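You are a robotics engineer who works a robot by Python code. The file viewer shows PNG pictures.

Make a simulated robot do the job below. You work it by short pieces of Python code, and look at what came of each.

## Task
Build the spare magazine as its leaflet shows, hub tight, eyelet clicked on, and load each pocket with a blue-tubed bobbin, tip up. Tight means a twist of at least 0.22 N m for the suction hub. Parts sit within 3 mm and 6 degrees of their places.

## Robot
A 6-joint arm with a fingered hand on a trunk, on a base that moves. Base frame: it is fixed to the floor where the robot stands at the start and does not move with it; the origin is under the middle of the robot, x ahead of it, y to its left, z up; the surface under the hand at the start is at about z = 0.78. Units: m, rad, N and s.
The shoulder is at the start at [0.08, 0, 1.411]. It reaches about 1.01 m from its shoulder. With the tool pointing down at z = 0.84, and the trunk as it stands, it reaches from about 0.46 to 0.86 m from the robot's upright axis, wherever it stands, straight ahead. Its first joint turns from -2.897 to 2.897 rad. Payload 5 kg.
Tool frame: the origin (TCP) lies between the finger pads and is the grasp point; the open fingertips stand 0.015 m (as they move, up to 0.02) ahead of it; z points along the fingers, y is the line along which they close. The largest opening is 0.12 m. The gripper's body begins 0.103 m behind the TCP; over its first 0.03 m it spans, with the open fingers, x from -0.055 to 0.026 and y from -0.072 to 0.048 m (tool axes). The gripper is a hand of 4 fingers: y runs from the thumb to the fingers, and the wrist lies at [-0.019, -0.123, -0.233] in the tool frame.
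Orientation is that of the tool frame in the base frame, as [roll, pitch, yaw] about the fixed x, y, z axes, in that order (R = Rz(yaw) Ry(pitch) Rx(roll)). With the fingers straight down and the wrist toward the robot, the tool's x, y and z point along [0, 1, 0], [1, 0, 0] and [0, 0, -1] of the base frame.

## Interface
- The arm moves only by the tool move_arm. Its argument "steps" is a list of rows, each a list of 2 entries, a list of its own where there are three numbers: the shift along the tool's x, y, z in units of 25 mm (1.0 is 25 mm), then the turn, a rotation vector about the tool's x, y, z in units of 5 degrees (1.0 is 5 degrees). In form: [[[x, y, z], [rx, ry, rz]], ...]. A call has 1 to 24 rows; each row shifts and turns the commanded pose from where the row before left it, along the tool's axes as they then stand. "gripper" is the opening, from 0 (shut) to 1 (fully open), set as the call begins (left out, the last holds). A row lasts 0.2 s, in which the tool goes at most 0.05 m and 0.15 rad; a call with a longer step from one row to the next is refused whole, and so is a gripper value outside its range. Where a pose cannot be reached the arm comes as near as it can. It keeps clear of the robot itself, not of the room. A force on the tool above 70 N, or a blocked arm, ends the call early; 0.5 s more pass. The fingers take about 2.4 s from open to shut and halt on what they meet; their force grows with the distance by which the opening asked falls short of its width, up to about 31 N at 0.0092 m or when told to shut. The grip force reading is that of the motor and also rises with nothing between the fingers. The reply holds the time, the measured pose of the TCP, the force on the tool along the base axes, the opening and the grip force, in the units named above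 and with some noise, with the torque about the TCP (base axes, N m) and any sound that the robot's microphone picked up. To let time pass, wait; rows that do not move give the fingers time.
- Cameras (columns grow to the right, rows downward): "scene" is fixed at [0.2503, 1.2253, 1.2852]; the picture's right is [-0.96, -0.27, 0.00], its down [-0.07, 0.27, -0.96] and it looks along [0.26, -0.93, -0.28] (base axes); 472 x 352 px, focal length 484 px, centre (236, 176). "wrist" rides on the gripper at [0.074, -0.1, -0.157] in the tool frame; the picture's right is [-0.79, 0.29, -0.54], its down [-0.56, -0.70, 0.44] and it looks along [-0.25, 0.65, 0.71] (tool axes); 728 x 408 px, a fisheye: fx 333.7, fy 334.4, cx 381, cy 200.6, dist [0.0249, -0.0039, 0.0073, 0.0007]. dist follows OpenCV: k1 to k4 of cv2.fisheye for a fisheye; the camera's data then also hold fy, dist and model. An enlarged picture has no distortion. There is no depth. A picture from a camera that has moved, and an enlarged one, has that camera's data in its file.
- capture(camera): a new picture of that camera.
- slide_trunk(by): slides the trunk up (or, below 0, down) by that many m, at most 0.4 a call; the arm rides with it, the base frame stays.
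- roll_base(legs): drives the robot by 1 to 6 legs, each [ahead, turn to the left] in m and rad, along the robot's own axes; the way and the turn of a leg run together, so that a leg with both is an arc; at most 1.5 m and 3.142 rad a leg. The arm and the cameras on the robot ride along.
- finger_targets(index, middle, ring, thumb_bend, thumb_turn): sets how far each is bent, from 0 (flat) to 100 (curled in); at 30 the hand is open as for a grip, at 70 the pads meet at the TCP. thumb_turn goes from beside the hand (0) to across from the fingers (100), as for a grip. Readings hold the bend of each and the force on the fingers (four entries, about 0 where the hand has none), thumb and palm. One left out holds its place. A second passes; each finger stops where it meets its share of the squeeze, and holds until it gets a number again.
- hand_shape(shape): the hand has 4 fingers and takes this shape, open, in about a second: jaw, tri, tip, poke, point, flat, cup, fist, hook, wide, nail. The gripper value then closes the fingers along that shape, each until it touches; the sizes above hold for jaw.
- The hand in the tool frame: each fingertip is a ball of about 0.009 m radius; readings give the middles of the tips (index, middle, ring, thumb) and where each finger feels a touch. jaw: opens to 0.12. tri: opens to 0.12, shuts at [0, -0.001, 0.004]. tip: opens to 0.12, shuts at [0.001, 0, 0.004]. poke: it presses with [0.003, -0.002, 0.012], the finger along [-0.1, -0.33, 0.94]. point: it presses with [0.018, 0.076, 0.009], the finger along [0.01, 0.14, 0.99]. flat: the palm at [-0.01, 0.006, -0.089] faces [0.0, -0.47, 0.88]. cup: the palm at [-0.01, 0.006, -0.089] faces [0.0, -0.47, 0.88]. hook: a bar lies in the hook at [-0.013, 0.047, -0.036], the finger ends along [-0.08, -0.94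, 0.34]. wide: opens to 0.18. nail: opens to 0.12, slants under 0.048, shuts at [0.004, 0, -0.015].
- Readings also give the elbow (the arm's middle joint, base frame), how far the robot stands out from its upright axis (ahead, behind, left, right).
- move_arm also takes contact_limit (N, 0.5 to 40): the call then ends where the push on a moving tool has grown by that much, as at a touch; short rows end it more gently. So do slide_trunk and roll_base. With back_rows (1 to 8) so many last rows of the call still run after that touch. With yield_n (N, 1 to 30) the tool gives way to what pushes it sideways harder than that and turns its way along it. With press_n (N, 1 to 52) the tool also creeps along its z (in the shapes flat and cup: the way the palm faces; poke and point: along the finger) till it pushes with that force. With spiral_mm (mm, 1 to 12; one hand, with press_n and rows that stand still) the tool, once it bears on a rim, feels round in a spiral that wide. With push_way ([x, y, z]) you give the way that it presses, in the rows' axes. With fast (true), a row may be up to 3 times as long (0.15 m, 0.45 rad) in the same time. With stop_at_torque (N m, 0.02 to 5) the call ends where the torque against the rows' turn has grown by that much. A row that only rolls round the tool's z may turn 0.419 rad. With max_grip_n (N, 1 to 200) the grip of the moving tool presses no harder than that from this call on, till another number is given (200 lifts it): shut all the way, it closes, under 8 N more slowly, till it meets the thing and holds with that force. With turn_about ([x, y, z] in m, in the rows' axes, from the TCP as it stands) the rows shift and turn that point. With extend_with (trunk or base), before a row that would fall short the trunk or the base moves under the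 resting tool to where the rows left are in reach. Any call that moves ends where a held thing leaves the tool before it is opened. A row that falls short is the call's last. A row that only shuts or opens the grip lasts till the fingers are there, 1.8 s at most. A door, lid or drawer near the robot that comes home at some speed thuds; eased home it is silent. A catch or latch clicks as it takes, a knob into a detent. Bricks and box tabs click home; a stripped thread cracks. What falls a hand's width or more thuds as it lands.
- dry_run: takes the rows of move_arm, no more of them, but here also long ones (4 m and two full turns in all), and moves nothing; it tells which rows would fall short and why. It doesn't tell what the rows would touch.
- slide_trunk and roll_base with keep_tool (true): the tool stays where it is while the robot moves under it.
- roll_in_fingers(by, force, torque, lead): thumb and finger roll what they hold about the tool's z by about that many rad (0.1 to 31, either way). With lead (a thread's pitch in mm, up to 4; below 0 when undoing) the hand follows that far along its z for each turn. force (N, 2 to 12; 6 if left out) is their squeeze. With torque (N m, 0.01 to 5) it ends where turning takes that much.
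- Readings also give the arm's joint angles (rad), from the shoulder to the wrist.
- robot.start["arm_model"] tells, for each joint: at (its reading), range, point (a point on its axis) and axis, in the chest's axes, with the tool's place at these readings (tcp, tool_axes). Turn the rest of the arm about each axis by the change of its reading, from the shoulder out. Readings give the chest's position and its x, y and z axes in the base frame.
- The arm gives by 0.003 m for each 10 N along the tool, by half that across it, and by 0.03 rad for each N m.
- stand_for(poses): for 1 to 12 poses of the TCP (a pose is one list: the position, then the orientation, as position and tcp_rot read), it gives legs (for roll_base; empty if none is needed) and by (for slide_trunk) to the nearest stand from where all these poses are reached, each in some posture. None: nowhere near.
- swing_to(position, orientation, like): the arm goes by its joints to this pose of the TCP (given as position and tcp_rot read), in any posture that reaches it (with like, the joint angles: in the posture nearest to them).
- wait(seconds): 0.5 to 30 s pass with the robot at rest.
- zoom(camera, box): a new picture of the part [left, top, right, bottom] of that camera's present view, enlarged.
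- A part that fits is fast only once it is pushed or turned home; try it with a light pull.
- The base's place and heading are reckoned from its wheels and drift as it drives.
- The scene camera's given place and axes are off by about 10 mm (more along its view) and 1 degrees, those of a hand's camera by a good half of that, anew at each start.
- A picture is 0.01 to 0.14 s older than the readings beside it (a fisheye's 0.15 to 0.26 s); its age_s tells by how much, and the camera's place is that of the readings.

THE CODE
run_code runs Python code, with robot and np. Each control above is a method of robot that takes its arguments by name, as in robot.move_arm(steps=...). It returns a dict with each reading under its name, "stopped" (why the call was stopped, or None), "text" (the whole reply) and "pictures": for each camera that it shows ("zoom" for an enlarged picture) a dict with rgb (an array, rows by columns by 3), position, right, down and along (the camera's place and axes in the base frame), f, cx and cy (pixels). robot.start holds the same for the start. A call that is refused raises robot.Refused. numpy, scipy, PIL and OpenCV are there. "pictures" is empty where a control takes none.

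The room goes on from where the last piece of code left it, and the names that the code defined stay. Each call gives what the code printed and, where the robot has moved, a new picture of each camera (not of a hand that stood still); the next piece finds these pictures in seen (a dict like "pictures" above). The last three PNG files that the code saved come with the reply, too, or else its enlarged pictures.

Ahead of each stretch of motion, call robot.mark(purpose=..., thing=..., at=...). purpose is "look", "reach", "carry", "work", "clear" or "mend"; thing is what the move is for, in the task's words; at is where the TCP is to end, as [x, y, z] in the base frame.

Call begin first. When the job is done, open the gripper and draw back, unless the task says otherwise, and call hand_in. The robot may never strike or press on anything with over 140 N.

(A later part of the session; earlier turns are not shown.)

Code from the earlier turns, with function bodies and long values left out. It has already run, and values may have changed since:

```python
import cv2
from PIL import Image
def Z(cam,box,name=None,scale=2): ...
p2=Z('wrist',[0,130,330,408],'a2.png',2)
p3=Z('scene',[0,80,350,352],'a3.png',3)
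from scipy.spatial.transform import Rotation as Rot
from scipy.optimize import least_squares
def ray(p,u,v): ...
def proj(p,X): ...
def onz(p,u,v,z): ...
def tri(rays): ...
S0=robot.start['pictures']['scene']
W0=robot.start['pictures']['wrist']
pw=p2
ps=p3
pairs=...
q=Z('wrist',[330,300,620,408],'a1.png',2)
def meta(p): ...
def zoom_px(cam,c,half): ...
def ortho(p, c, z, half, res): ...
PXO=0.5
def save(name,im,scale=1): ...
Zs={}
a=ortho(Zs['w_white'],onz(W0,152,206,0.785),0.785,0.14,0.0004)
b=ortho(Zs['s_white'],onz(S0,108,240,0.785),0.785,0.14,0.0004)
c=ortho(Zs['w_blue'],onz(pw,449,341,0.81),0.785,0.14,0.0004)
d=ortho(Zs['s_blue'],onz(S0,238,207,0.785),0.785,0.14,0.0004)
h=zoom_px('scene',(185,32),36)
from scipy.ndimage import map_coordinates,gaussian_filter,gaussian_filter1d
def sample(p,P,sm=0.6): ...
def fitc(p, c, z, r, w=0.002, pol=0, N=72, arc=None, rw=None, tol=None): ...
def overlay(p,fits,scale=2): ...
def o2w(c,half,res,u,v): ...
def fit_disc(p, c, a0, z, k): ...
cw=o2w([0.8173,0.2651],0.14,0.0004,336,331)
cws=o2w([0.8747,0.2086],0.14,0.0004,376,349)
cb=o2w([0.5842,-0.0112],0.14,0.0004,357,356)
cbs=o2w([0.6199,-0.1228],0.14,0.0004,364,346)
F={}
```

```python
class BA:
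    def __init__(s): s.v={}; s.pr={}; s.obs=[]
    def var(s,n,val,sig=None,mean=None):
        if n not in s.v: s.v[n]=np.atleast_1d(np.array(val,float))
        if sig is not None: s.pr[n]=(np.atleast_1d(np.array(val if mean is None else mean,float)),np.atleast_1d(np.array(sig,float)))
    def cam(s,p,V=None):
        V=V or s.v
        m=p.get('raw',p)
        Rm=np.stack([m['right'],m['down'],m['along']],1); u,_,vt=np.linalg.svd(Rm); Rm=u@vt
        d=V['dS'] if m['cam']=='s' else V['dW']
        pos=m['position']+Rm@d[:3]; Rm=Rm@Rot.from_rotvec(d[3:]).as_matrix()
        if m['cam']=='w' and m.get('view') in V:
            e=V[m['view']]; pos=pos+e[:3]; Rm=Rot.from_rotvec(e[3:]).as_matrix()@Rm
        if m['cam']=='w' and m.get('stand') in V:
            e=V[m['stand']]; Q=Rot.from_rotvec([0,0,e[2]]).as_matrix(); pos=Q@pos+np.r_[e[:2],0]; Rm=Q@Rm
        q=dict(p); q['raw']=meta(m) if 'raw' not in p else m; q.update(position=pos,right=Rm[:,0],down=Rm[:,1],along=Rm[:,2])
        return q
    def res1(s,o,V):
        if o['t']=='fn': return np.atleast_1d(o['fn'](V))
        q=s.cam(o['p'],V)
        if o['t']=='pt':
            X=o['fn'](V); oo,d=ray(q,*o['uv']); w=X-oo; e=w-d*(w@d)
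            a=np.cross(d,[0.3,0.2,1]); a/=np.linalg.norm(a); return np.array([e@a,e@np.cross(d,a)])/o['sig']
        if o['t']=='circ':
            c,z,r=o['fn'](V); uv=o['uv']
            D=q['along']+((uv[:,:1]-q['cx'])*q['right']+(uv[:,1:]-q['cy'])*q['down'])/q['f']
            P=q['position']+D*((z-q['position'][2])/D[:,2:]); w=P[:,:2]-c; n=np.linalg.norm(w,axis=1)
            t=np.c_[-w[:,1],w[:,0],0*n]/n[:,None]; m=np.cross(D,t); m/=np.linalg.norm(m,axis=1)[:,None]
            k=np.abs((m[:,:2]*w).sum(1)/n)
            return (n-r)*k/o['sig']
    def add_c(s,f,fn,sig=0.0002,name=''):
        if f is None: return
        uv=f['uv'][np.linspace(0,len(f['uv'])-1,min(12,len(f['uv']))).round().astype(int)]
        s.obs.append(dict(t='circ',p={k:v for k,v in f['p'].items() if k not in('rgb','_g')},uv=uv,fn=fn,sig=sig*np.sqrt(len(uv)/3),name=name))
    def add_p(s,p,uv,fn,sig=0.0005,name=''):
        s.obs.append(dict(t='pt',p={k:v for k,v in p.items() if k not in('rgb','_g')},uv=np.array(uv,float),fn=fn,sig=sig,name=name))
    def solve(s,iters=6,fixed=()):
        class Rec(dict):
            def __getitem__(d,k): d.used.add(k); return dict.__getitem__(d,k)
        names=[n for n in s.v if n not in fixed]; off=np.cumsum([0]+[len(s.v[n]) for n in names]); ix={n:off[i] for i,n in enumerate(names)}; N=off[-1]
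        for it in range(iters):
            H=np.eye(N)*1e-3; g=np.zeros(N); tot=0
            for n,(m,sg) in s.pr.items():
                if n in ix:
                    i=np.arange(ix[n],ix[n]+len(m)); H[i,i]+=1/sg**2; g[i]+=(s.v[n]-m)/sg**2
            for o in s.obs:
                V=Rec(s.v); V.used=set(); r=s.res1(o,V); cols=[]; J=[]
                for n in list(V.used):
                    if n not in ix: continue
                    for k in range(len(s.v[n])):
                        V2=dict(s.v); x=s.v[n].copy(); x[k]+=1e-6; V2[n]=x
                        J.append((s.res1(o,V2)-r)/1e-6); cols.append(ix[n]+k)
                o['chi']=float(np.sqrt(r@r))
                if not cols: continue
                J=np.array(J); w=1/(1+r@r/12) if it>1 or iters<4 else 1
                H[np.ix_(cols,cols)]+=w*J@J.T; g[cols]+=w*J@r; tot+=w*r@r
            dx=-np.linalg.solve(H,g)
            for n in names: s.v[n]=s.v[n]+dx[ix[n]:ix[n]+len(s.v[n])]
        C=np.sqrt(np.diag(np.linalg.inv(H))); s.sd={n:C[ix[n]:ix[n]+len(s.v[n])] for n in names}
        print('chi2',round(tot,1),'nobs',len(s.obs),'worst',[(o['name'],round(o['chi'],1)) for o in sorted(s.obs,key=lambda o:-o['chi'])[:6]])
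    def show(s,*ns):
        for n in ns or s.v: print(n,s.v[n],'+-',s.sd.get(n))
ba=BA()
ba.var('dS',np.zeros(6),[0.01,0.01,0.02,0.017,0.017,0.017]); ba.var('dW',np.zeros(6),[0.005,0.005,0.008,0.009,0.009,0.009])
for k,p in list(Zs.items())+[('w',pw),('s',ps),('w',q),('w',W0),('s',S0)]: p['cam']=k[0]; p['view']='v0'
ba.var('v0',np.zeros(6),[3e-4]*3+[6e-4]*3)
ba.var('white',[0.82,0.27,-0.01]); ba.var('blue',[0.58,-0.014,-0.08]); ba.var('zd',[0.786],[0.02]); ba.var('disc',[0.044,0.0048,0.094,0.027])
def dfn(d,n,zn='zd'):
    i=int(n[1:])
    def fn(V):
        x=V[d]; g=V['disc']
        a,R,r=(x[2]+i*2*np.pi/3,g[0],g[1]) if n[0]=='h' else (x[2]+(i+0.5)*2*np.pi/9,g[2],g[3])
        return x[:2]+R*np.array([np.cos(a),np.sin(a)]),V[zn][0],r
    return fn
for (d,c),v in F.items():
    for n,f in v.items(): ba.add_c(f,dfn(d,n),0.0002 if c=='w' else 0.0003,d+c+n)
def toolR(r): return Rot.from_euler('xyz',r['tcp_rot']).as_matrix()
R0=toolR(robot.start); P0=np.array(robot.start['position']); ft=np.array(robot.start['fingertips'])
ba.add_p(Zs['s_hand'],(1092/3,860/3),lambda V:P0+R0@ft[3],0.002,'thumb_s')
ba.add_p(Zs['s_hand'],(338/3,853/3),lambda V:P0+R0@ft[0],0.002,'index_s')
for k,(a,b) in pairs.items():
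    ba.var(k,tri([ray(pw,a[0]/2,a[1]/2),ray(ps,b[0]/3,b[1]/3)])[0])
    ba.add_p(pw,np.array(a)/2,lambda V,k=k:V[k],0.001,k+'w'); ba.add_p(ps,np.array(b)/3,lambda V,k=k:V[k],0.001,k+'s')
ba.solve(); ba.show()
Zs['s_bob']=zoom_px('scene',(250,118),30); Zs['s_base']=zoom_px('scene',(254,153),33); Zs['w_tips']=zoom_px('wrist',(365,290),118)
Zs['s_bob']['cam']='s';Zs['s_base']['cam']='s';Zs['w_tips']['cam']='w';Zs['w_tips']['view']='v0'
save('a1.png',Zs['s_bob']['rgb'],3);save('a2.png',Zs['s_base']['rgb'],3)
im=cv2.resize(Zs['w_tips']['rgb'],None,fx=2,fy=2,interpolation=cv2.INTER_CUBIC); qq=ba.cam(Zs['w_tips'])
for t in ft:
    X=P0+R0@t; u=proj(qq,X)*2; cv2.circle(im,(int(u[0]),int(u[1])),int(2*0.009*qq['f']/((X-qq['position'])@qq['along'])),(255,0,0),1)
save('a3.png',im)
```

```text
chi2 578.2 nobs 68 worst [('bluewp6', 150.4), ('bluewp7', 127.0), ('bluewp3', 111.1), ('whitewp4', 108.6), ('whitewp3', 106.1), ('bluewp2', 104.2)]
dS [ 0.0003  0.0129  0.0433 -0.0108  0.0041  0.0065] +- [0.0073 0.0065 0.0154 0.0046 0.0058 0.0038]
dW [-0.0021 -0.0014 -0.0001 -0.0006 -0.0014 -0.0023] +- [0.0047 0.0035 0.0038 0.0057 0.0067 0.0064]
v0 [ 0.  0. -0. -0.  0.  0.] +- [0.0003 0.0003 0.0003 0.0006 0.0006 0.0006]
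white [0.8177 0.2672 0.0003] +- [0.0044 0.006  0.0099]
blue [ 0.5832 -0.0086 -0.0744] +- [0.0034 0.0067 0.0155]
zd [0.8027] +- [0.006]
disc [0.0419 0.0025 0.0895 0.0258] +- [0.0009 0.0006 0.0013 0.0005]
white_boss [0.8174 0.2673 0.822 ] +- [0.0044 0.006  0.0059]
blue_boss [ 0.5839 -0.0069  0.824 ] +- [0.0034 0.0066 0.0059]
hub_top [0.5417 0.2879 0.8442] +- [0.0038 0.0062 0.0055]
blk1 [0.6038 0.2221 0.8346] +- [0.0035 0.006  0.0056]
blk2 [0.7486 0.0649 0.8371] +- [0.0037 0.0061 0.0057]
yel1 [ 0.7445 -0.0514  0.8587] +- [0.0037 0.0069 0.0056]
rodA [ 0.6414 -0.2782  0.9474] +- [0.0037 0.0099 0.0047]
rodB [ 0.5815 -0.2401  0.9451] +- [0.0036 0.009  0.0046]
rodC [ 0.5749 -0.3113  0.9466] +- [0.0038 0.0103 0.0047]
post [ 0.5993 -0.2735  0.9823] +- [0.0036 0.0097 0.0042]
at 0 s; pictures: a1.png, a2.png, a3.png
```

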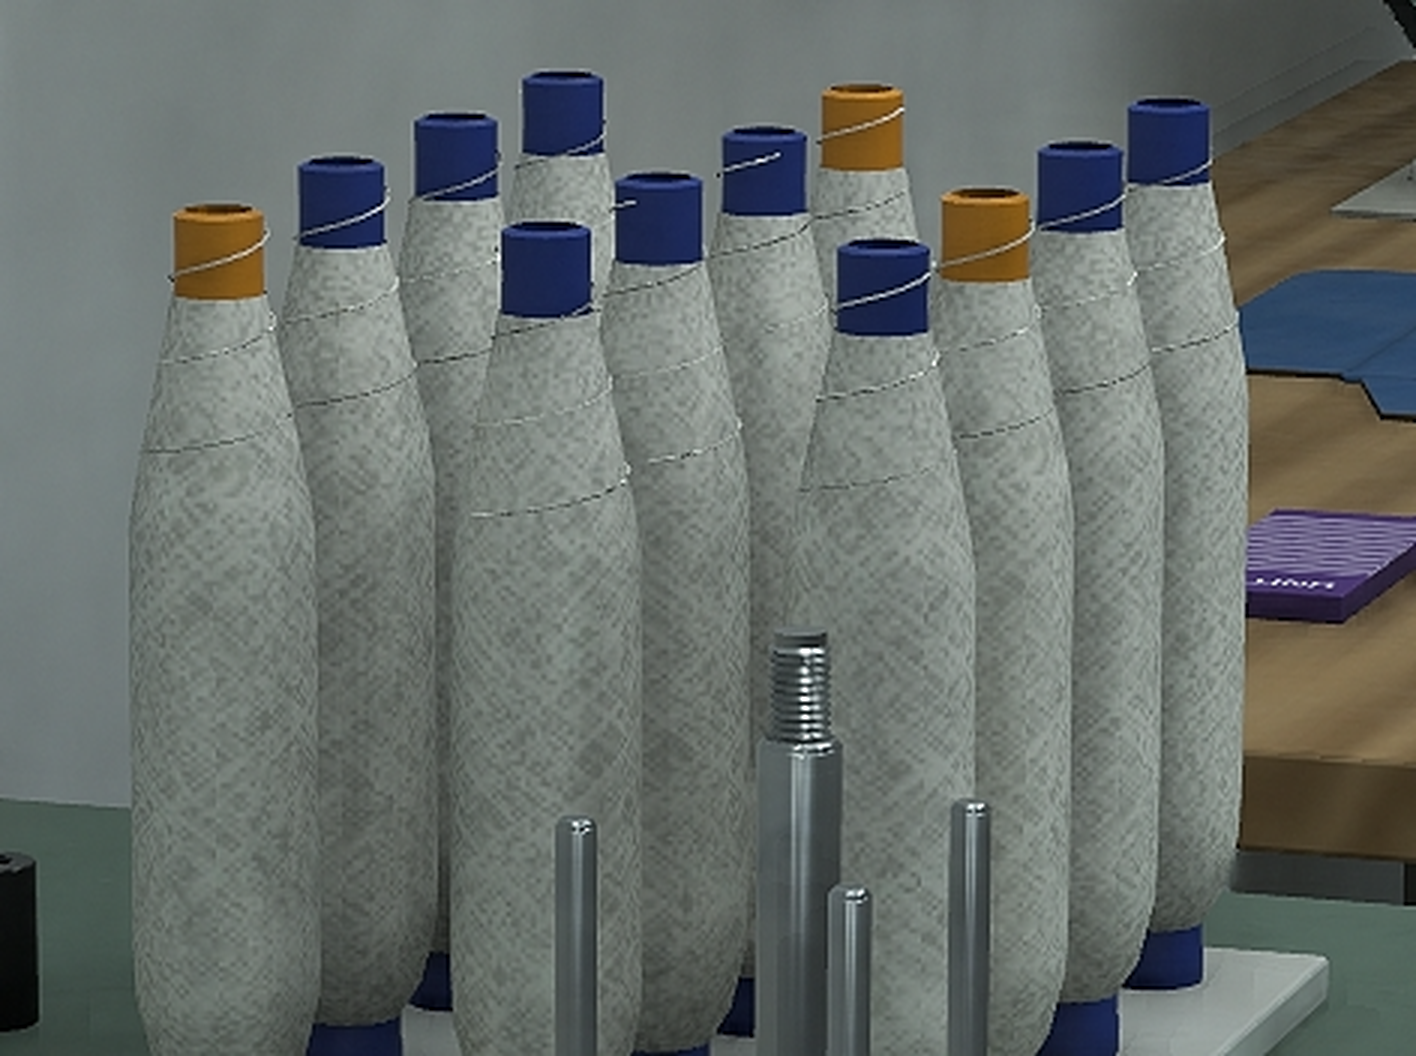

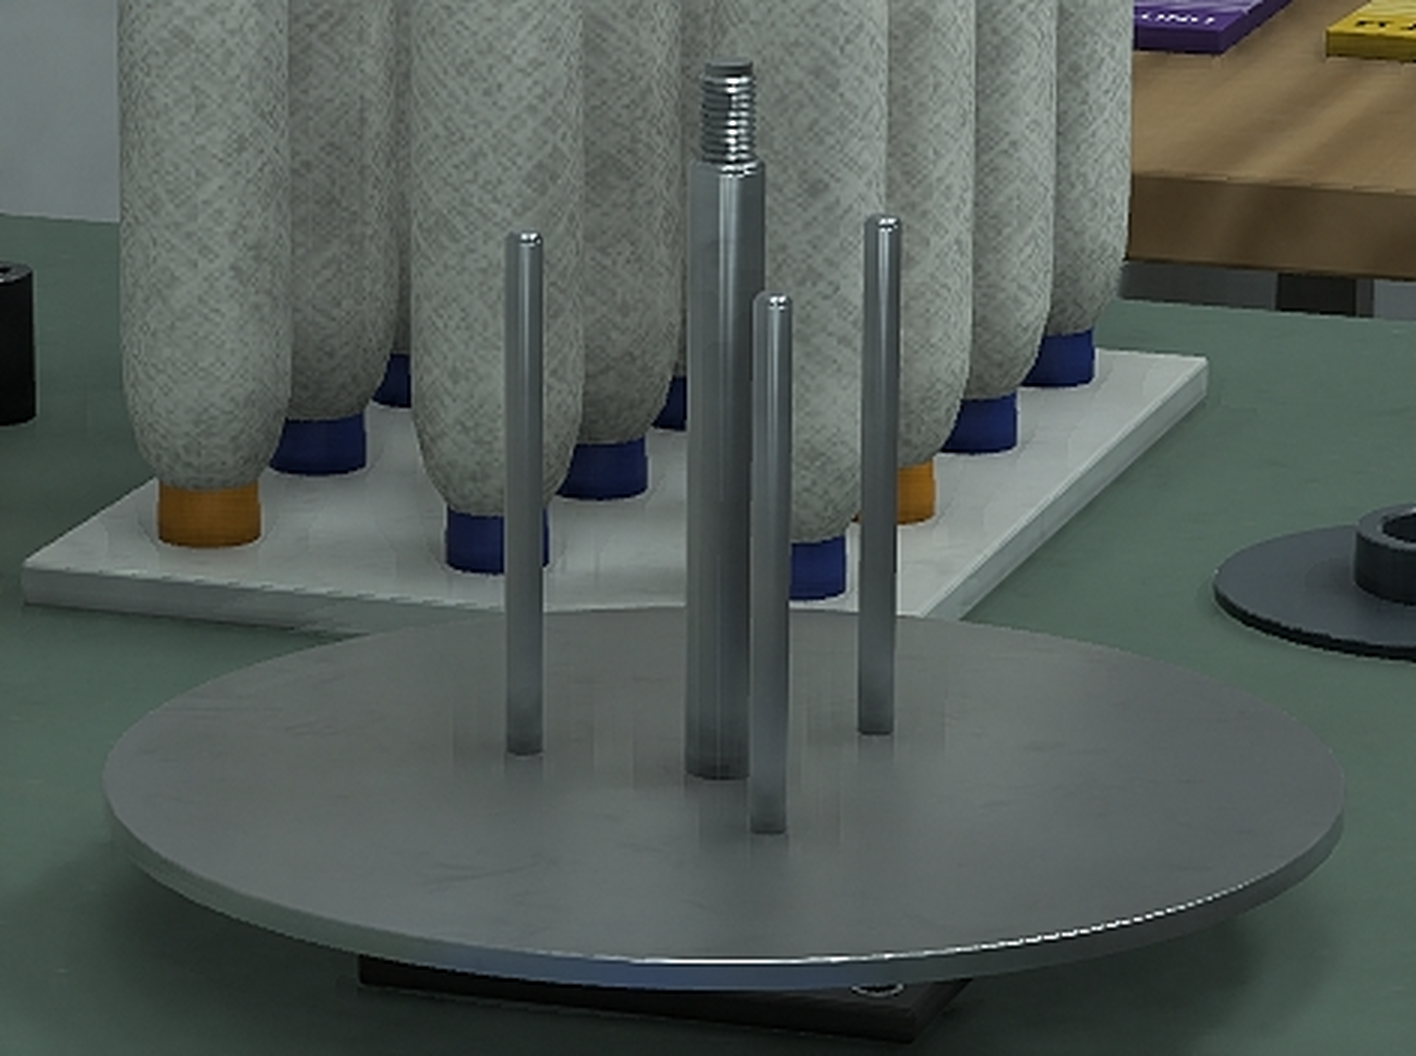

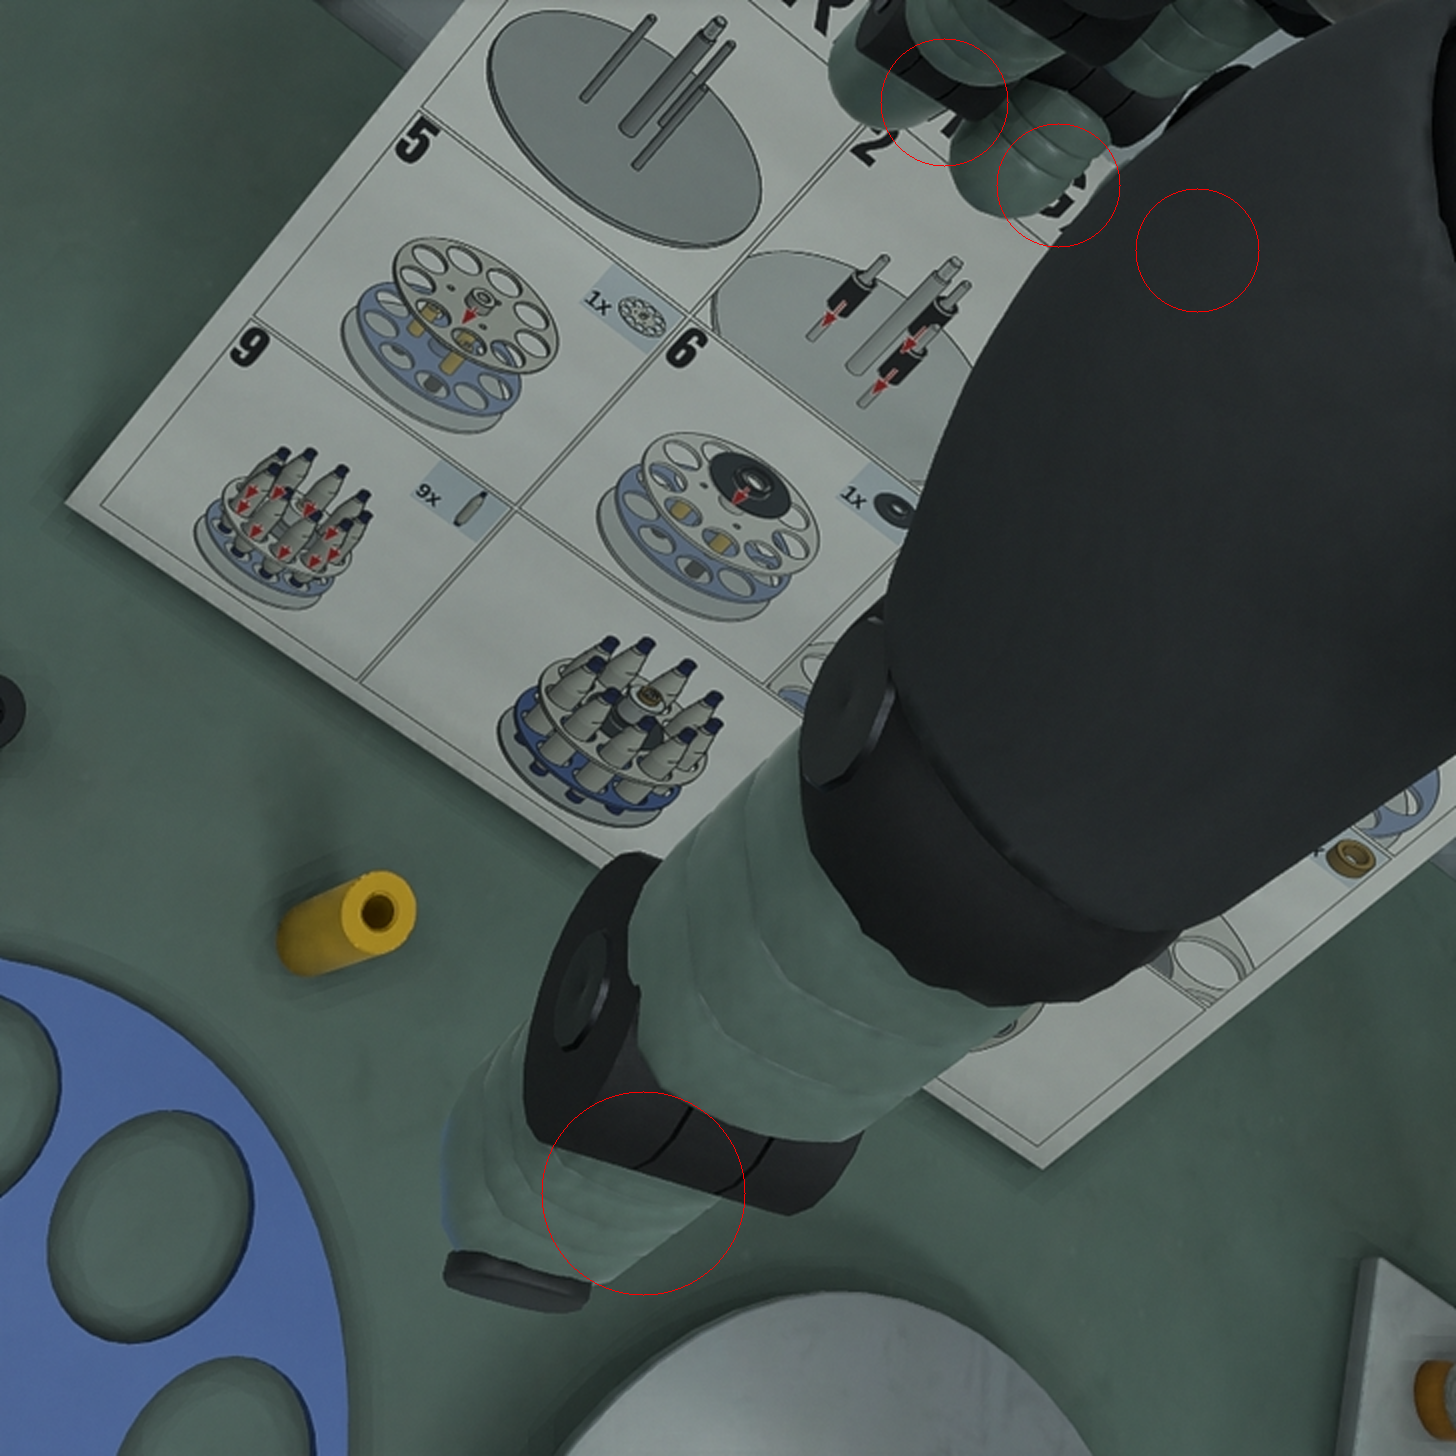

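```python
ba.add_p(Zs['w_tips'],(886/2,72/2),lambda V:P0+R0@ft[0],0.001,'index_w')
ba.add_p(Zs['w_tips'],(1012/2,157/2),lambda V:P0+R0@ft[1],0.001,'mid_w')
ba.add_p(Zs['w_tips'],(543/2,1190/2),lambda V:P0+R0@ft[3],0.001,'thumb_w')
full=ba.obs
ba.obs=[o for o in full if o['t']=='pt']
for (d,c),v in F.items():
    for n,f in v.items():
        if f and f['n']>30:
            ba.add_p(f['p'],proj(f['p'],np.r_[f['c'],f['z']]),lambda V,fn=dfn(d,n):np.r_[fn(V)[0],fn(V)[1]],0.001,d+c+n)
ba.v['disc']=np.array([0.044,0.0048,0.094,0.027])
for i in range(3): ba.solve(2+2*(i==2),fixed=())
ba.v['disc'][[1,3]]=ba.v['disc'][0]/0.044*np.array([0.0049,0.0273])
ba.obs=full; ba.solve(5); ba.show()
```

```text
chi2 20.5 nobs 64 worst [('thumb_w', 2.3), ('mid_w', 1.7), ('index_w', 1.6), ('blue_bosss', 1.3), ('blue_bossw', 1.3), ('thumb_s', 1.0)]
chi2 9.2 nobs 64 worst [('blue_bosss', 1.3), ('blue_bossw', 1.3), ('thumb_s', 1.2), ('mid_w', 1.0), ('thumb_w', 0.9), ('index_w', 0.6)]
chi2 9.1 nobs 64 worst [('blue_bosss', 1.3), ('blue_bossw', 1.3), ('thumb_s', 1.2), ('mid_w', 1.0), ('thumb_w', 0.9), ('index_w', 0.6)]
chi2 22.1 nobs 71 worst [('blue_bosss', 1.3), ('blue_bossw', 1.3), ('thumb_s', 1.3), ('whitesp8', 1.2), ('thumb_w', 1.1), ('mid_w', 1.0)]
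dS [-0.0022 -0.0017  0.0341 -0.0251  0.0061  0.0059] +- [0.0062 0.0032 0.0108 0.0008 0.0047 0.0015]
dW [0.0054 0.0031 0.0033 0.0035 0.0004 0.0005] +- [0.0008 0.001  0.0017 0.0029 0.0027 0.0036]
v0 [ 0. -0.  0.  0. -0.  0.] +- [0.0003 0.0003 0.0003 0.0006 0.0006 0.0006]
white [ 0.8246  0.2615 -0.004 ] +- [0.0021 0.0022 0.0049]
blue [ 0.586  -0.0188 -0.083 ] +- [0.0014 0.0013 0.0049]
zd [0.7943] +- [0.0044]
disc [0.0433 0.0048 0.0924 0.0269] +- [0.0004 0.0001 0.0008 0.0002]
white_boss [0.8245 0.2615 0.8153] +- [0.0022 0.0024 0.0043]
blue_boss [ 0.5867 -0.017   0.8147] +- [0.0015 0.0017 0.0044]
hub_top [0.5448 0.2814 0.839 ] +- [0.0021 0.0028 0.0041]
blk1 [0.6075 0.2153 0.8284] +- [0.0017 0.0022 0.0042]
blk2 [0.7544 0.056  0.8285] +- [0.0015 0.0014 0.0042]
yel1 [ 0.7505 -0.0628  0.8488] +- [0.0015 0.0018 0.0041]
rodA [ 0.6454 -0.2963  0.9359] +- [0.002  0.0038 0.0034]
rodB [ 0.584  -0.256   0.9347] +- [0.0021 0.0034 0.0034]
rodC [ 0.5773 -0.3297  0.935 ] +- [0.0023 0.0041 0.0034]
post [ 0.6021 -0.2909  0.972 ] +- [0.0021 0.0038 0.0031]
at 0 s; pictures: none, as the robot has not moved
```

```python
pq=q; pq['cam']='w'; pq['view']='v0'
sb=Zs['s_bob']
# bobbin name: row (0 nearest the magazine .. 3), col (0 far from robot .. 2)
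bs={'00':(219,209),'10':(342,161),'20':(456,117),'30':(563,76),'01':(547,226),'11':(659,177),'21':(765,131),'31':(863,89),'02':(884,244),'12':(986,192),'22':(1080,146),'32':(1169,103)}
bw={'00':(1040,921),'10':(1148,1002),'20':(1252,1079),'30':(1352,1152),'01':(1058,1148),'11':(1180,1231),'21':(1294,1309),'31':(1402,1384)}
for k in bs:
    n='bob'+k
    if k in bw:
        ba.var(n,tri([ray(ba.cam(sb),*np.array(bs[k])/3),ray(ba.cam(pq),*np.array(bw[k])/2)])[0])
        ba.add_p(sb,np.array(bs[k])/3,lambda V,n=n:V[n],0.0005,n+'s'); ba.add_p(pq,np.array(bw[k])/2,lambda V,n=n:V[n],0.0006,n+'w')
for n,a,b in [('yel2',(769,657),(754,221)),('yel3',(787,756),(801,221)),('blk3',(862,785),(815,221))]:
    ba.var(n,tri([ray(ba.cam(ps),*np.array(b)/3),ray(ba.cam(pq),*np.array(a)/2)])[0])
    ba.add_p(ps,np.array(b)/3,lambda V,n=n:V[n],0.002,n+'s'); ba.add_p(pq,np.array(a)/2,lambda V,n=n:V[n],0.0006,n+'w')
ba.solve(4); ba.show(*[n for n in ba.v if n[:3] in('bob','yel','blk','zd','rod','pos','dW','dS')])
zb=np.mean([ba.v['bob'+k][2] for k in bw])
for k in bs: print(k,onz(ba.cam(sb),*np.array(bs[k])/3,zb))
cs=ba.cam(ps); zt=ba.v['zd'][0]-0.006
print('cap',onz(cs,1169/3,297/3,zt+0.003),'eyelet',onz(ba.cam(pq),1035/2,1340/2,zt+0.008))
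print('table',[onz(cs,u/3,v/3,zt) for u,v in[(901,887),(1322,248),(815,207),(0,712),(0,630)]])
print('leaflet',[onz(cs,u/3,v/3,zt) for u,v in[(561,506),(797,348),(340,476)]])
print(tri([ray(cs,350/3,130/3),ray(ba.cam(pw),1178/2,86/2)]),tri([ray(cs,637/3,54/3),ray(ba.cam(pq),826/2,351/2)]))
```

```text
chi2 25.0 nobs 93 worst [('thumb_s', 1.3), ('blue_bosss', 1.3), ('blue_bossw', 1.3), ('whitesp8', 1.3), ('thumb_w', 1.2), ('blk3s', 1.1)]
dS [-0.0016 -0.0023  0.0344 -0.0255  0.0055  0.0059] +- [0.0062 0.0032 0.0108 0.0007 0.0046 0.0015]
dW [0.0052 0.0032 0.0034 0.0038 0.0013 0.0005] +- [0.0008 0.0009 0.0017 0.0029 0.0025 0.0036]
zd [0.7943] +- [0.0044]
blk1 [0.6078 0.215  0.8285] +- [0.0016 0.0022 0.0042]
blk2 [0.7546 0.0558 0.8285] +- [0.0015 0.0013 0.0042]
yel1 [ 0.7508 -0.063   0.8488] +- [0.0015 0.0017 0.0041]
rodA [ 0.6456 -0.2964  0.9359] +- [0.002  0.0038 0.0034]
rodB [ 0.5842 -0.2561  0.9348] +- [0.002  0.0034 0.0034]
rodC [ 0.5776 -0.3297  0.935 ] +- [0.0023 0.0041 0.0034]
post [ 0.6023 -0.2909  0.972 ] +- [0.0021 0.0038 0.0031]
bob00 [ 0.7843 -0.5345  1.0072] +- [0.0031 0.0059 0.0027]
bob10 [ 0.7778 -0.6062  1.0075] +- [0.0034 0.0067 0.0027]
bob20 [ 0.7719 -0.6801  1.0073] +- [0.0037 0.0075 0.0027]
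bob30 [ 0.7665 -0.7563  1.0067] +- [0.004  0.0084 0.0028]
bob01 [ 0.7107 -0.5271  1.0073] +- [0.0029 0.0058 0.0027]
bob11 [ 0.705  -0.6017  1.0071] +- [0.0032 0.0065 0.0027]
bob21 [ 0.699  -0.676   1.0071] +- [0.0036 0.0073 0.0027]
bob31 [ 0.6929 -0.7503  1.0069] +- [0.0039 0.0081 0.0027]
yel2 [ 0.9131 -0.5698  0.8509] +- [0.0041 0.0072 0.0049]
yel3 [ 0.8668 -0.5852  0.85  ] +- [0.0039 0.0073 0.005 ]
blk3 [ 0.8867 -0.6818  0.8276] +- [0.0044 0.0086 0.0053]
00 [ 0.7845 -0.535   1.0071]
10 [ 0.7784 -0.6086  1.0071]
20 [ 0.7722 -0.6811  1.0071]
30 [ 0.7658 -0.7534  1.0071]
01 [ 0.7109 -0.5286  1.0071]
11 [ 0.705  -0.6018  1.0071]
21 [ 0.6988 -0.6757  1.0071]
31 [ 0.6925 -0.7481  1.0071]
02 [ 0.6373 -0.5214  1.0071]
12 [ 0.6317 -0.597   1.0071]
22 [ 0.6256 -0.6692  1.0071]
32 [ 0.6192 -0.7415  1.0071]
cap [ 0.4909 -0.599   0.7913] eyelet [ 0.6773 -0.8492  0.7963]
table [array([0.4686, 0.4626, 0.7883]), array([ 0.3584, -0.8556,  0.7883]), array([ 0.9625, -0.9175,  0.7883]), array([0.9974, 0.4242, 0.7883]), array([1.0727, 0.3351, 0.7883])]
leaflet [array([0.8315, 0.0609, 0.7883]), array([ 0.794 , -0.3508,  0.7883]), array([1.0168, 0.0467, 0.7883])]
(array([0.9741, 0.0561, 1.0495]), [np.float64(1.0), np.float64(1.0)]) (array([ 0.939 , -0.3548,  1.0486]), [np.float64(0.6), np.float64(0.6)])
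at 0 s; pictures: none, as the robot has not moved
```

```python
AM=robot.start['arm_model']; Q0=np.array(AM['at']); AX=np.array(AM['axis']); PT=np.array(AM['point']); LIM=np.array(AM['range'])
TCP0=np.array(AM['tcp']); TR0=np.array(AM['tool_axes']).T
JI=[0,1,3,4,5,6]
def rv(a,t):
    K=np.array([[0,-a[2],a[1]],[a[2],0,-a[0]],[-a[1],a[0],0]]); return np.eye(3)+np.sin(t)*K+(1-np.cos(t))*K@K
def fk(qq):
    R=np.eye(3); t=np.zeros(3); pts=[]; axs=[]
    for j in JI:
        a=AX[j]/np.linalg.norm(AX[j]); pts.append(R@PT[j]+t); axs.append(R@a)
        Rj=rv(a,qq[j]-Q0[j]); t=R@(PT[j]-Rj@PT[j])+t; R=R@Rj
    return R@TCP0+t,R@TR0,np.array(pts),np.array(axs)
def ikc(P,R,q0):
    qq=np.array(q0,float)
    for it in range(60):
        p,Rr,pts,axs=fk(qq)
        e=np.r_[P-p,0.3*Rot.from_matrix(R@Rr.T).as_rotvec()]
        if np.linalg.norm(e)<1e-4: break
        J=np.vstack([np.cross(axs,p-pts).T,0.3*axs.T])
        d=J.T@np.linalg.solve(J@J.T+1e-4*np.eye(6),e); d*=min(1,0.4/np.abs(d).max())
        qq[JI]+=d; qq[3]=max(qq[3],0.02)
    mg=np.min(np.minimum(qq-LIM[:,0],LIM[:,1]-qq)[JI])
    return qq,np.linalg.norm(e),mg
def Rdown(h):
    # h: heading (deg) of tool y in the base frame
    h=np.radians(h); y=np.array([np.cos(h),np.sin(h),0]); z=np.array([0,0,-1.]); return np.stack([np.cross(y,z),y,z],1)
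def Rz(a): return Rot.from_rotvec([0,0,a]).as_matrix()
def ik(P,R,st,H,q0=None):
    Q=Rz(st[2]); Pc=Q.T@(np.array(P)-np.r_[st[0],st[1],H]); Rc=Q.T@R
    if q0 is None: q0=np.array([-np.arctan2(Pc[1],Pc[0]-0.08),0.6,0,1.0,0,-0.9,0])
    qq,e,mg=ikc(Pc,Rc,q0)
    pts=fk(qq)[2]@Q.T+np.r_[st[0],st[1],H]
    return qq,e,mg,pts
for st in [(0.05,-0.29,0),(0.1,-0.29,0),(0.1,-0.29,-0.5)]:
    print('stand',st)
    sh=np.array(st[:2])+0.08*np.array([np.cos(st[2]),np.sin(st[2])])
    for n,P,h in [('white',(0.825,0.26,0.81),None),('blk3',(0.887,-0.68,0.82),-55),('yel2',(0.913,-0.57,0.84),-40),('yel3',(0.867,-0.585,0.84),-55),('eyelet',(0.677,-0.85,0.80),None),('cap',(0.49,-0.6,0.80),None),('mag',(0.6,-0.29,0.88),None),('magHi',(0.6,-0.29,1.03),None),('near',(0.51,-0.29,1.01),None),('nearHi',(0.51,-0.29,1.15),None),('nearHi2',(0.51,-0.29,1.25),None),('bobHi',(0.63,-0.52,1.25),None),('farHi',(0.69,-0.29,1.25),None)]:
        if h is None: h=np.degrees(np.arctan2(P[1]-sh[1],P[0]-sh[0]))
        out=[]
        for H in [1.1,1.2,1.3,1.41,1.55]:
            qq,e,mg,pts=ik(P,Rdown(h),st,H)
            out.append('  --  ' if e>1e-3 else '%5.2f/e%.2f'%(mg,pts[2][2]))
        print('  %-8s'%n,out)
```

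```text
stand (0.05, -0.29, 0)
  white    ['  --  ', '  --  ', '  --  ', '  --  ', '  --  ']
  blk3     [' 0.57/e1.00', ' 0.30/e1.10', '  --  ', '  --  ', '  --  ']
  yel2     [' 0.60/e0.96', ' 0.74/e1.03', ' 0.42/e1.13', '  --  ', '  --  ']
  yel3     [' 0.43/e0.93', ' 0.60/e0.99', ' 0.76/e1.07', '  --  ', '  --  ']
  eyelet   [' 0.53/e0.89', ' 0.74/e0.95', ' 0.82/e1.04', '  --  ', '  --  ']
  cap      ['-0.09/e0.74', ' 0.23/e0.80', ' 0.46/e0.89', ' 0.72/e1.00', ' 1.13/e1.14']
  mag      ['-0.34/e0.78', '-0.03/e0.83', ' 0.29/e0.90', ' 0.52/e1.00', ' 0.89/e1.14']
  magHi    ['-0.66/e0.92', '-0.47/e0.92', '-0.19/e0.95', ' 0.16/e1.02', ' 0.49/e1.14']
  near     ['-0.92/e0.92', '-0.66/e0.90', '-0.28/e0.92', ' 0.04/e1.00', ' 0.33/e1.15']
  nearHi   ['-1.05/e1.08', '-0.98/e1.07', '-0.79/e1.05', '-0.40/e1.05', ' 0.04/e1.14']
  nearHi2  ['-1.03/e1.17', '-1.05/e1.18', '-0.98/e1.17', '-0.76/e1.15', '-0.23/e1.16']
  bobHi    ['-0.54/e1.14', '-0.53/e1.14', '-0.46/e1.14', '-0.29/e1.16', ' 0.04/e1.21']
  farHi    ['-0.51/e1.14', '-0.51/e1.14', '-0.43/e1.15', '-0.26/e1.16', ' 0.05/e1.21']
stand (0.1, -0.29, 0)
  white    [' 0.68/e0.98', ' 0.49/e1.06', '  --  ', '  --  ', '  --  ']
  blk3     [' 0.53/e0.93', ' 0.72/e0.99', ' 0.62/e1.09', '  --  ', '  --  ']
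  yel2     [' 0.44/e0.91', ' 0.62/e0.97', ' 0.85/e1.05', ' 0.46/e1.18', '  --  ']
  yel3     [' 0.30/e0.89', ' 0.48/e0.94', ' 0.69/e1.02', ' 0.76/e1.13', '  --  ']
  eyelet   [' 0.44/e0.86', ' 0.64/e0.92', ' 0.89/e1.01', ' 0.64/e1.13', '  --  ']
  cap      ['-0.15/e0.73', ' 0.19/e0.80', ' 0.37/e0.89', ' 0.64/e1.00', ' 1.04/e1.14']
  mag      ['-0.46/e0.77', '-0.10/e0.81', ' 0.18/e0.89', ' 0.39/e1.00', ' 0.77/e1.14']
  magHi    ['-0.82/e0.93', '-0.60/e0.92', '-0.28/e0.94', ' 0.12/e1.01', ' 0.37/e1.14']
  near     ['-1.08/e0.95', '-0.84/e0.91', '-0.36/e0.91', '-0.08/e1.00', ' 0.23/e1.16']
  nearHi   ['-1.25/e1.11', '-1.21/e1.10', '-0.97/e1.07', '-0.52/e1.04', '-0.08/e1.14']
  nearHi2  ['-1.21/e1.20', '-1.25/e1.21', '-1.21/e1.20', '-0.94/e1.16', '-0.31/e1.16']
  bobHi    ['-0.67/e1.14', '-0.67/e1.14', '-0.58/e1.14', '-0.40/e1.15', '-0.04/e1.19']
  farHi    ['-0.66/e1.14', '-0.65/e1.14', '-0.57/e1.14', '-0.39/e1.15', '-0.03/e1.20']
stand (0.1, -0.29, -0.5)
  white    ['  --  ', '  --  ', '  --  ', '  --  ', '  --  ']
  blk3     [' 0.49/e0.92', ' 0.67/e0.98', ' 0.69/e1.08', '  --  ', '  --  ']
  yel2     [' 0.42/e0.91', ' 0.60/e0.97', ' 0.83/e1.05', ' 0.49/e1.17', '  --  ']
  yel3     [' 0.28/e0.88', ' 0.45/e0.94', ' 0.67/e1.02', ' 0.78/e1.13', '  --  ']
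  eyelet   [' 0.39/e0.84', ' 0.59/e0.91', ' 0.84/e0.99', ' 0.82/e1.10', '  --  ']
  cap      ['-0.17/e0.72', ' 0.14/e0.79', ' 0.33/e0.89', ' 0.59/e1.00', ' 0.99/e1.14']
  mag      ['-0.43/e0.78', '-0.08/e0.82', ' 0.21/e0.89', ' 0.42/e1.00', ' 0.80/e1.14']
  magHi    ['-0.78/e0.93', '-0.57/e0.92', '-0.26/e0.94', ' 0.13/e1.01', ' 0.40/e1.14']
  near     ['-1.06/e0.94', '-0.79/e0.91', '-0.34/e0.91', '-0.05/e1.00', ' 0.26/e1.16']
  nearHi   ['-1.21/e1.10', '-1.08/e1.09', '-0.93/e1.06', '-0.49/e1.04', '-0.05/e1.14']
  nearHi2  ['-1.19/e1.19', '-1.21/e1.20', '-1.08/e1.19', '-0.90/e1.16', '-0.29/e1.16']
  bobHi    ['-0.69/e1.14', '-0.69/e1.14', '-0.60/e1.14', '-0.42/e1.15', '-0.05/e1.19']
  farHi    ['-0.63/e1.14', '-0.62/e1.14', '-0.54/e1.14', '-0.36/e1.15', '-0.01/e1.20']
at 0 s; pictures: none, as the robot has not moved
```

```python
p1=Z('scene',[140,0,472,200],'a1.png',3)
p2=Z('scene',[250,130,472,352],'a2.png',2)
cs0=ba.cam(S0)
pts=fk(Q0)[2]+[0,0,1.411]
print(pts, proj(cs0,pts))
```

```text
[[ 0.0798  0.      1.5161]
 [ 0.0798  0.      1.4111]
 [ 0.3958 -0.0066  1.1516]
 [ 0.4817 -0.0083  1.2287]
 [ 0.5918 -0.0106  1.4319]
 [ 0.634  -0.0106  1.376 ]] [[ 475.7739 -100.4468]
 [ 468.5053  -44.0023]
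 [ 311.9288   77.8135]
 [ 277.8932   44.7142]
 [ 234.0544  -44.5334]
 [ 217.3881  -18.6853]]
at 0 s; pictures: a1.png, a2.png
```

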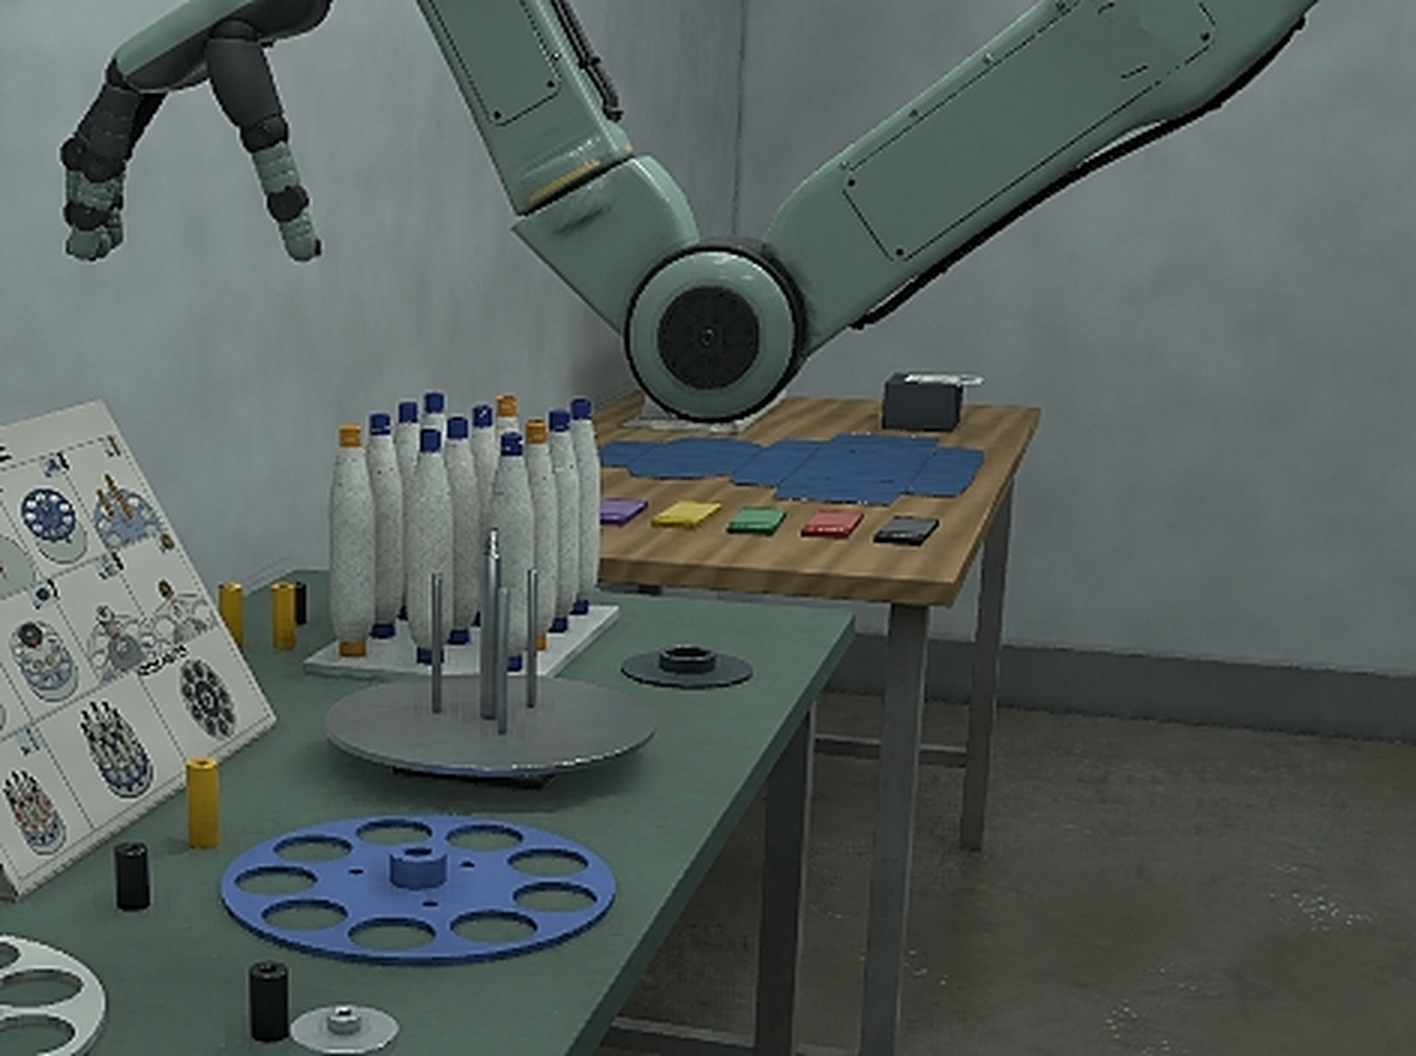

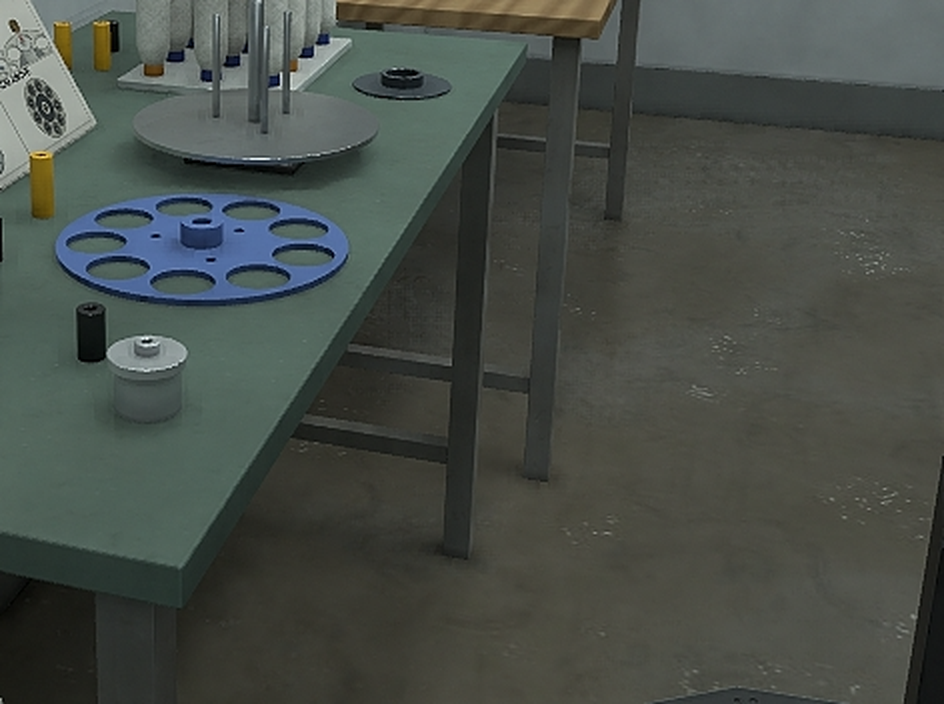

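```python
from scipy.spatial.transform import Slerp
last=robot.start; LOG=[]
def upd(r,quiet=False):
    global last
    last=r; LOG.append({k:v for k,v in r.items() if k!='pictures'})
    if not quiet:
        R=toolR(r); tilt=Rot.from_matrix(R@Rdown(head(R)).T).as_rotvec()
        print('t',r['time_s'],'pos',np.array(r['position']),'head %.2f'%head(R),'tilt',np.degrees(tilt[:2]).round(2),'F',r['contact_force'],'T',r['wrist_torque'],'w',r['gripper_width'],'g',r['grasp_force'],'H',r['chest position'][2],'STOP:',r['stopped'])
        ex=[l for l in r['text'].split('\n') if not any(l.startswith(k) for k in ('time_s','position','tcp_rot','contact_force','wrist_torque','gripper_width','grasp_force','shape','bend','finger forces','fingertips','joint angles','elbow','trunk travel','robot x','stands out','chest','at '))]
        if ex: print('   ',' | '.join(ex))
    return r
def head(R): return np.degrees(np.arctan2(R[1,1],R[0,1]))
def pose(): return np.array(last['position']),toolR(last)
def plan(wps,v=0.04,w=0.11,blend=0.03,acc=0.014,start=None,vend=None):
    # wps: list of (P,R); returns poses, one a row, on a rounded path with ramps
    P0_,R0_=start or pose(); Ps=[P0_]+[np.array(p,float) for p,_ in wps]; Rs=[R0_]
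    for _,R in wps: Rs.append(Rs[-1] if R is None else R)
    rot=Rot.from_matrix(Rs); L=[max(np.linalg.norm(Ps[i+1]-Ps[i]),(rot[i+1]*rot[i].inv()).magnitude()*v/w,1e-6) for i in range(len(wps))]
    S=np.r_[0,np.cumsum(L)]; sl=Slerp(S,rot); Ps=np.array(Ps)
    lin=lambda s:np.array([np.interp(s,S,Ps[:,k]) for k in range(3)])
    def at(s):
        for i in range(1,len(S)-1):
            b=min(blend,L[i-1]*(0.5 if i>1 else 0.7),L[i]*(0.5 if i<len(S)-2 else 0.7))
            if abs(s-S[i])<b:
                t=(s-S[i]+b)/(2*b); return (1-t)**2*lin(S[i]-b)+2*t*(1-t)*Ps[i]+t*t*lin(S[i]+b)
        return lin(s)
    T=S[-1]; n=1
    while True:
        k=np.arange(n); sp=np.minimum(v,np.minimum(acc*(k+0.7),(vend or acc*0.5)+acc*(n-1-k)))
        if sp.sum()>=T: break
        n+=1
    ss=np.minimum(np.cumsum(sp)*T/sp.sum(),T)
    return [(at(s),sl(s).as_matrix()) for s in ss]
def rows(ps,start=None):
    P,R=start or pose(); out=[]
    for P2,R2 in ps:
        out.append([[float(x) for x in (R.T@(P2-P)/0.025).round(5)],[float(x) for x in (np.degrees(Rot.from_matrix(R.T@R2).as_rotvec())/5).round(5)]]); P,R=P2,R2
    return out
def go(wps,still=0,quiet=False,v=0.04,w=0.11,blend=0.03,acc=0.014,start=None,**kw):
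    rs=rows(plan(wps,v,w,blend,acc,start),start)+[[[0,0,0],[0,0,0]]]*still
    for i in range(0,len(rs),24):
        r=upd(robot.move_arm(steps=rs[i:i+24],**kw),quiet)
        if r['stopped']: break
    return r
def mark(purpose,thing,at): robot.mark(purpose=purpose,thing=thing,at=[float(round(x,4)) for x in at])
r=robot.capture(camera='wrist'); print(r.keys(), meta(r['pictures']['wrist']))
hov=np.array([0.608,0.215,0.895])
print(robot.dry_run(steps=rows(plan([(hov,Rdown(30))])))['text'])
mark('reach','black spacer',[0.608,0.215,0.818])
r=upd(robot.hand_shape(shape='tri')); print(r['text'])
h=zoom_px('scene',(185,32),36); save('a1.png',h['rgb'],2)
```

```text
dict_keys(['stopped', 'text', 'taken', 'pictures']) {'position': array([0.6159, 0.0816, 1.3551]), 'right': array([ 0.2868, -0.7894,  0.5428]), 'down': array([-0.7   , -0.5595, -0.4438]), 'along': array([ 0.654 , -0.2527, -0.713 ]), 'f': 333.7, 'cx': 381.0, 'cy': 200.6, 'fy': 334.4, 'dist': array([ 0.0249, -0.0039,  0.0073,  0.0007]), 'model': 'fisheye', 'age_s': 0.206}
every row is in reach
fingertips at the last pose, as now bent (base frame): [[0.662, 0.256, 0.891], [0.674, 0.238, 0.89], [0.685, 0.219, 0.895], [0.548, 0.181, 0.893]]
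t 0.9 pos [0.7155 0.0085 1.1991] head 0.01 tilt [ 0.   -0.02] F [-0.4, 0.5, -0.1] T [-0.02, -0.01, -0.01] w 0.1185 g 0.1 H 1.411 STOP: None
time_s: 0.9
position: [0.7155, 0.0085, 1.1991]
tcp_rot: [-3.142, 0.0, 1.571]
contact_force: [-0.4, 0.5, -0.1]
wrist_torque: [-0.02, -0.01, -0.01]
gripper_width: 0.1185
grasp_force: 0.1
shape: tri
bend: [31.0, 30.0, 94.0, 30.0, 97.0]
finger forces: [0.1, 0.0, 0.1, 0.1, 0.0, 0.1]
fingertips: [[0.0111, 0.068, 0.0047], [-0.0105, 0.0689, 0.0057], [-0.0334, -0.0074, -0.063], [0.0, -0.0702, 0.0012]]
joint angles: [0.021, 0.789, 0.0, 1.857, 0.014, -1.998, -0.01]
elbow: [0.3967, -0.0047, 1.1498]
trunk travel left (down, up): [-0.69, 0.15]
robot x, y, heading: [-0.0015, -0.0011, 0.001]
stands out: [0.807, 0.296, 0.338, 0.338]
chest position: [-0.0001, 0.0001, 1.411]
chest axes: [[1.0, 0.0, -0.0001], [0.0, 1.0, 0.0], [0.0001, 0.0, 1.0]]
at 1 s; pictures: scene, wrist, a1.png
```

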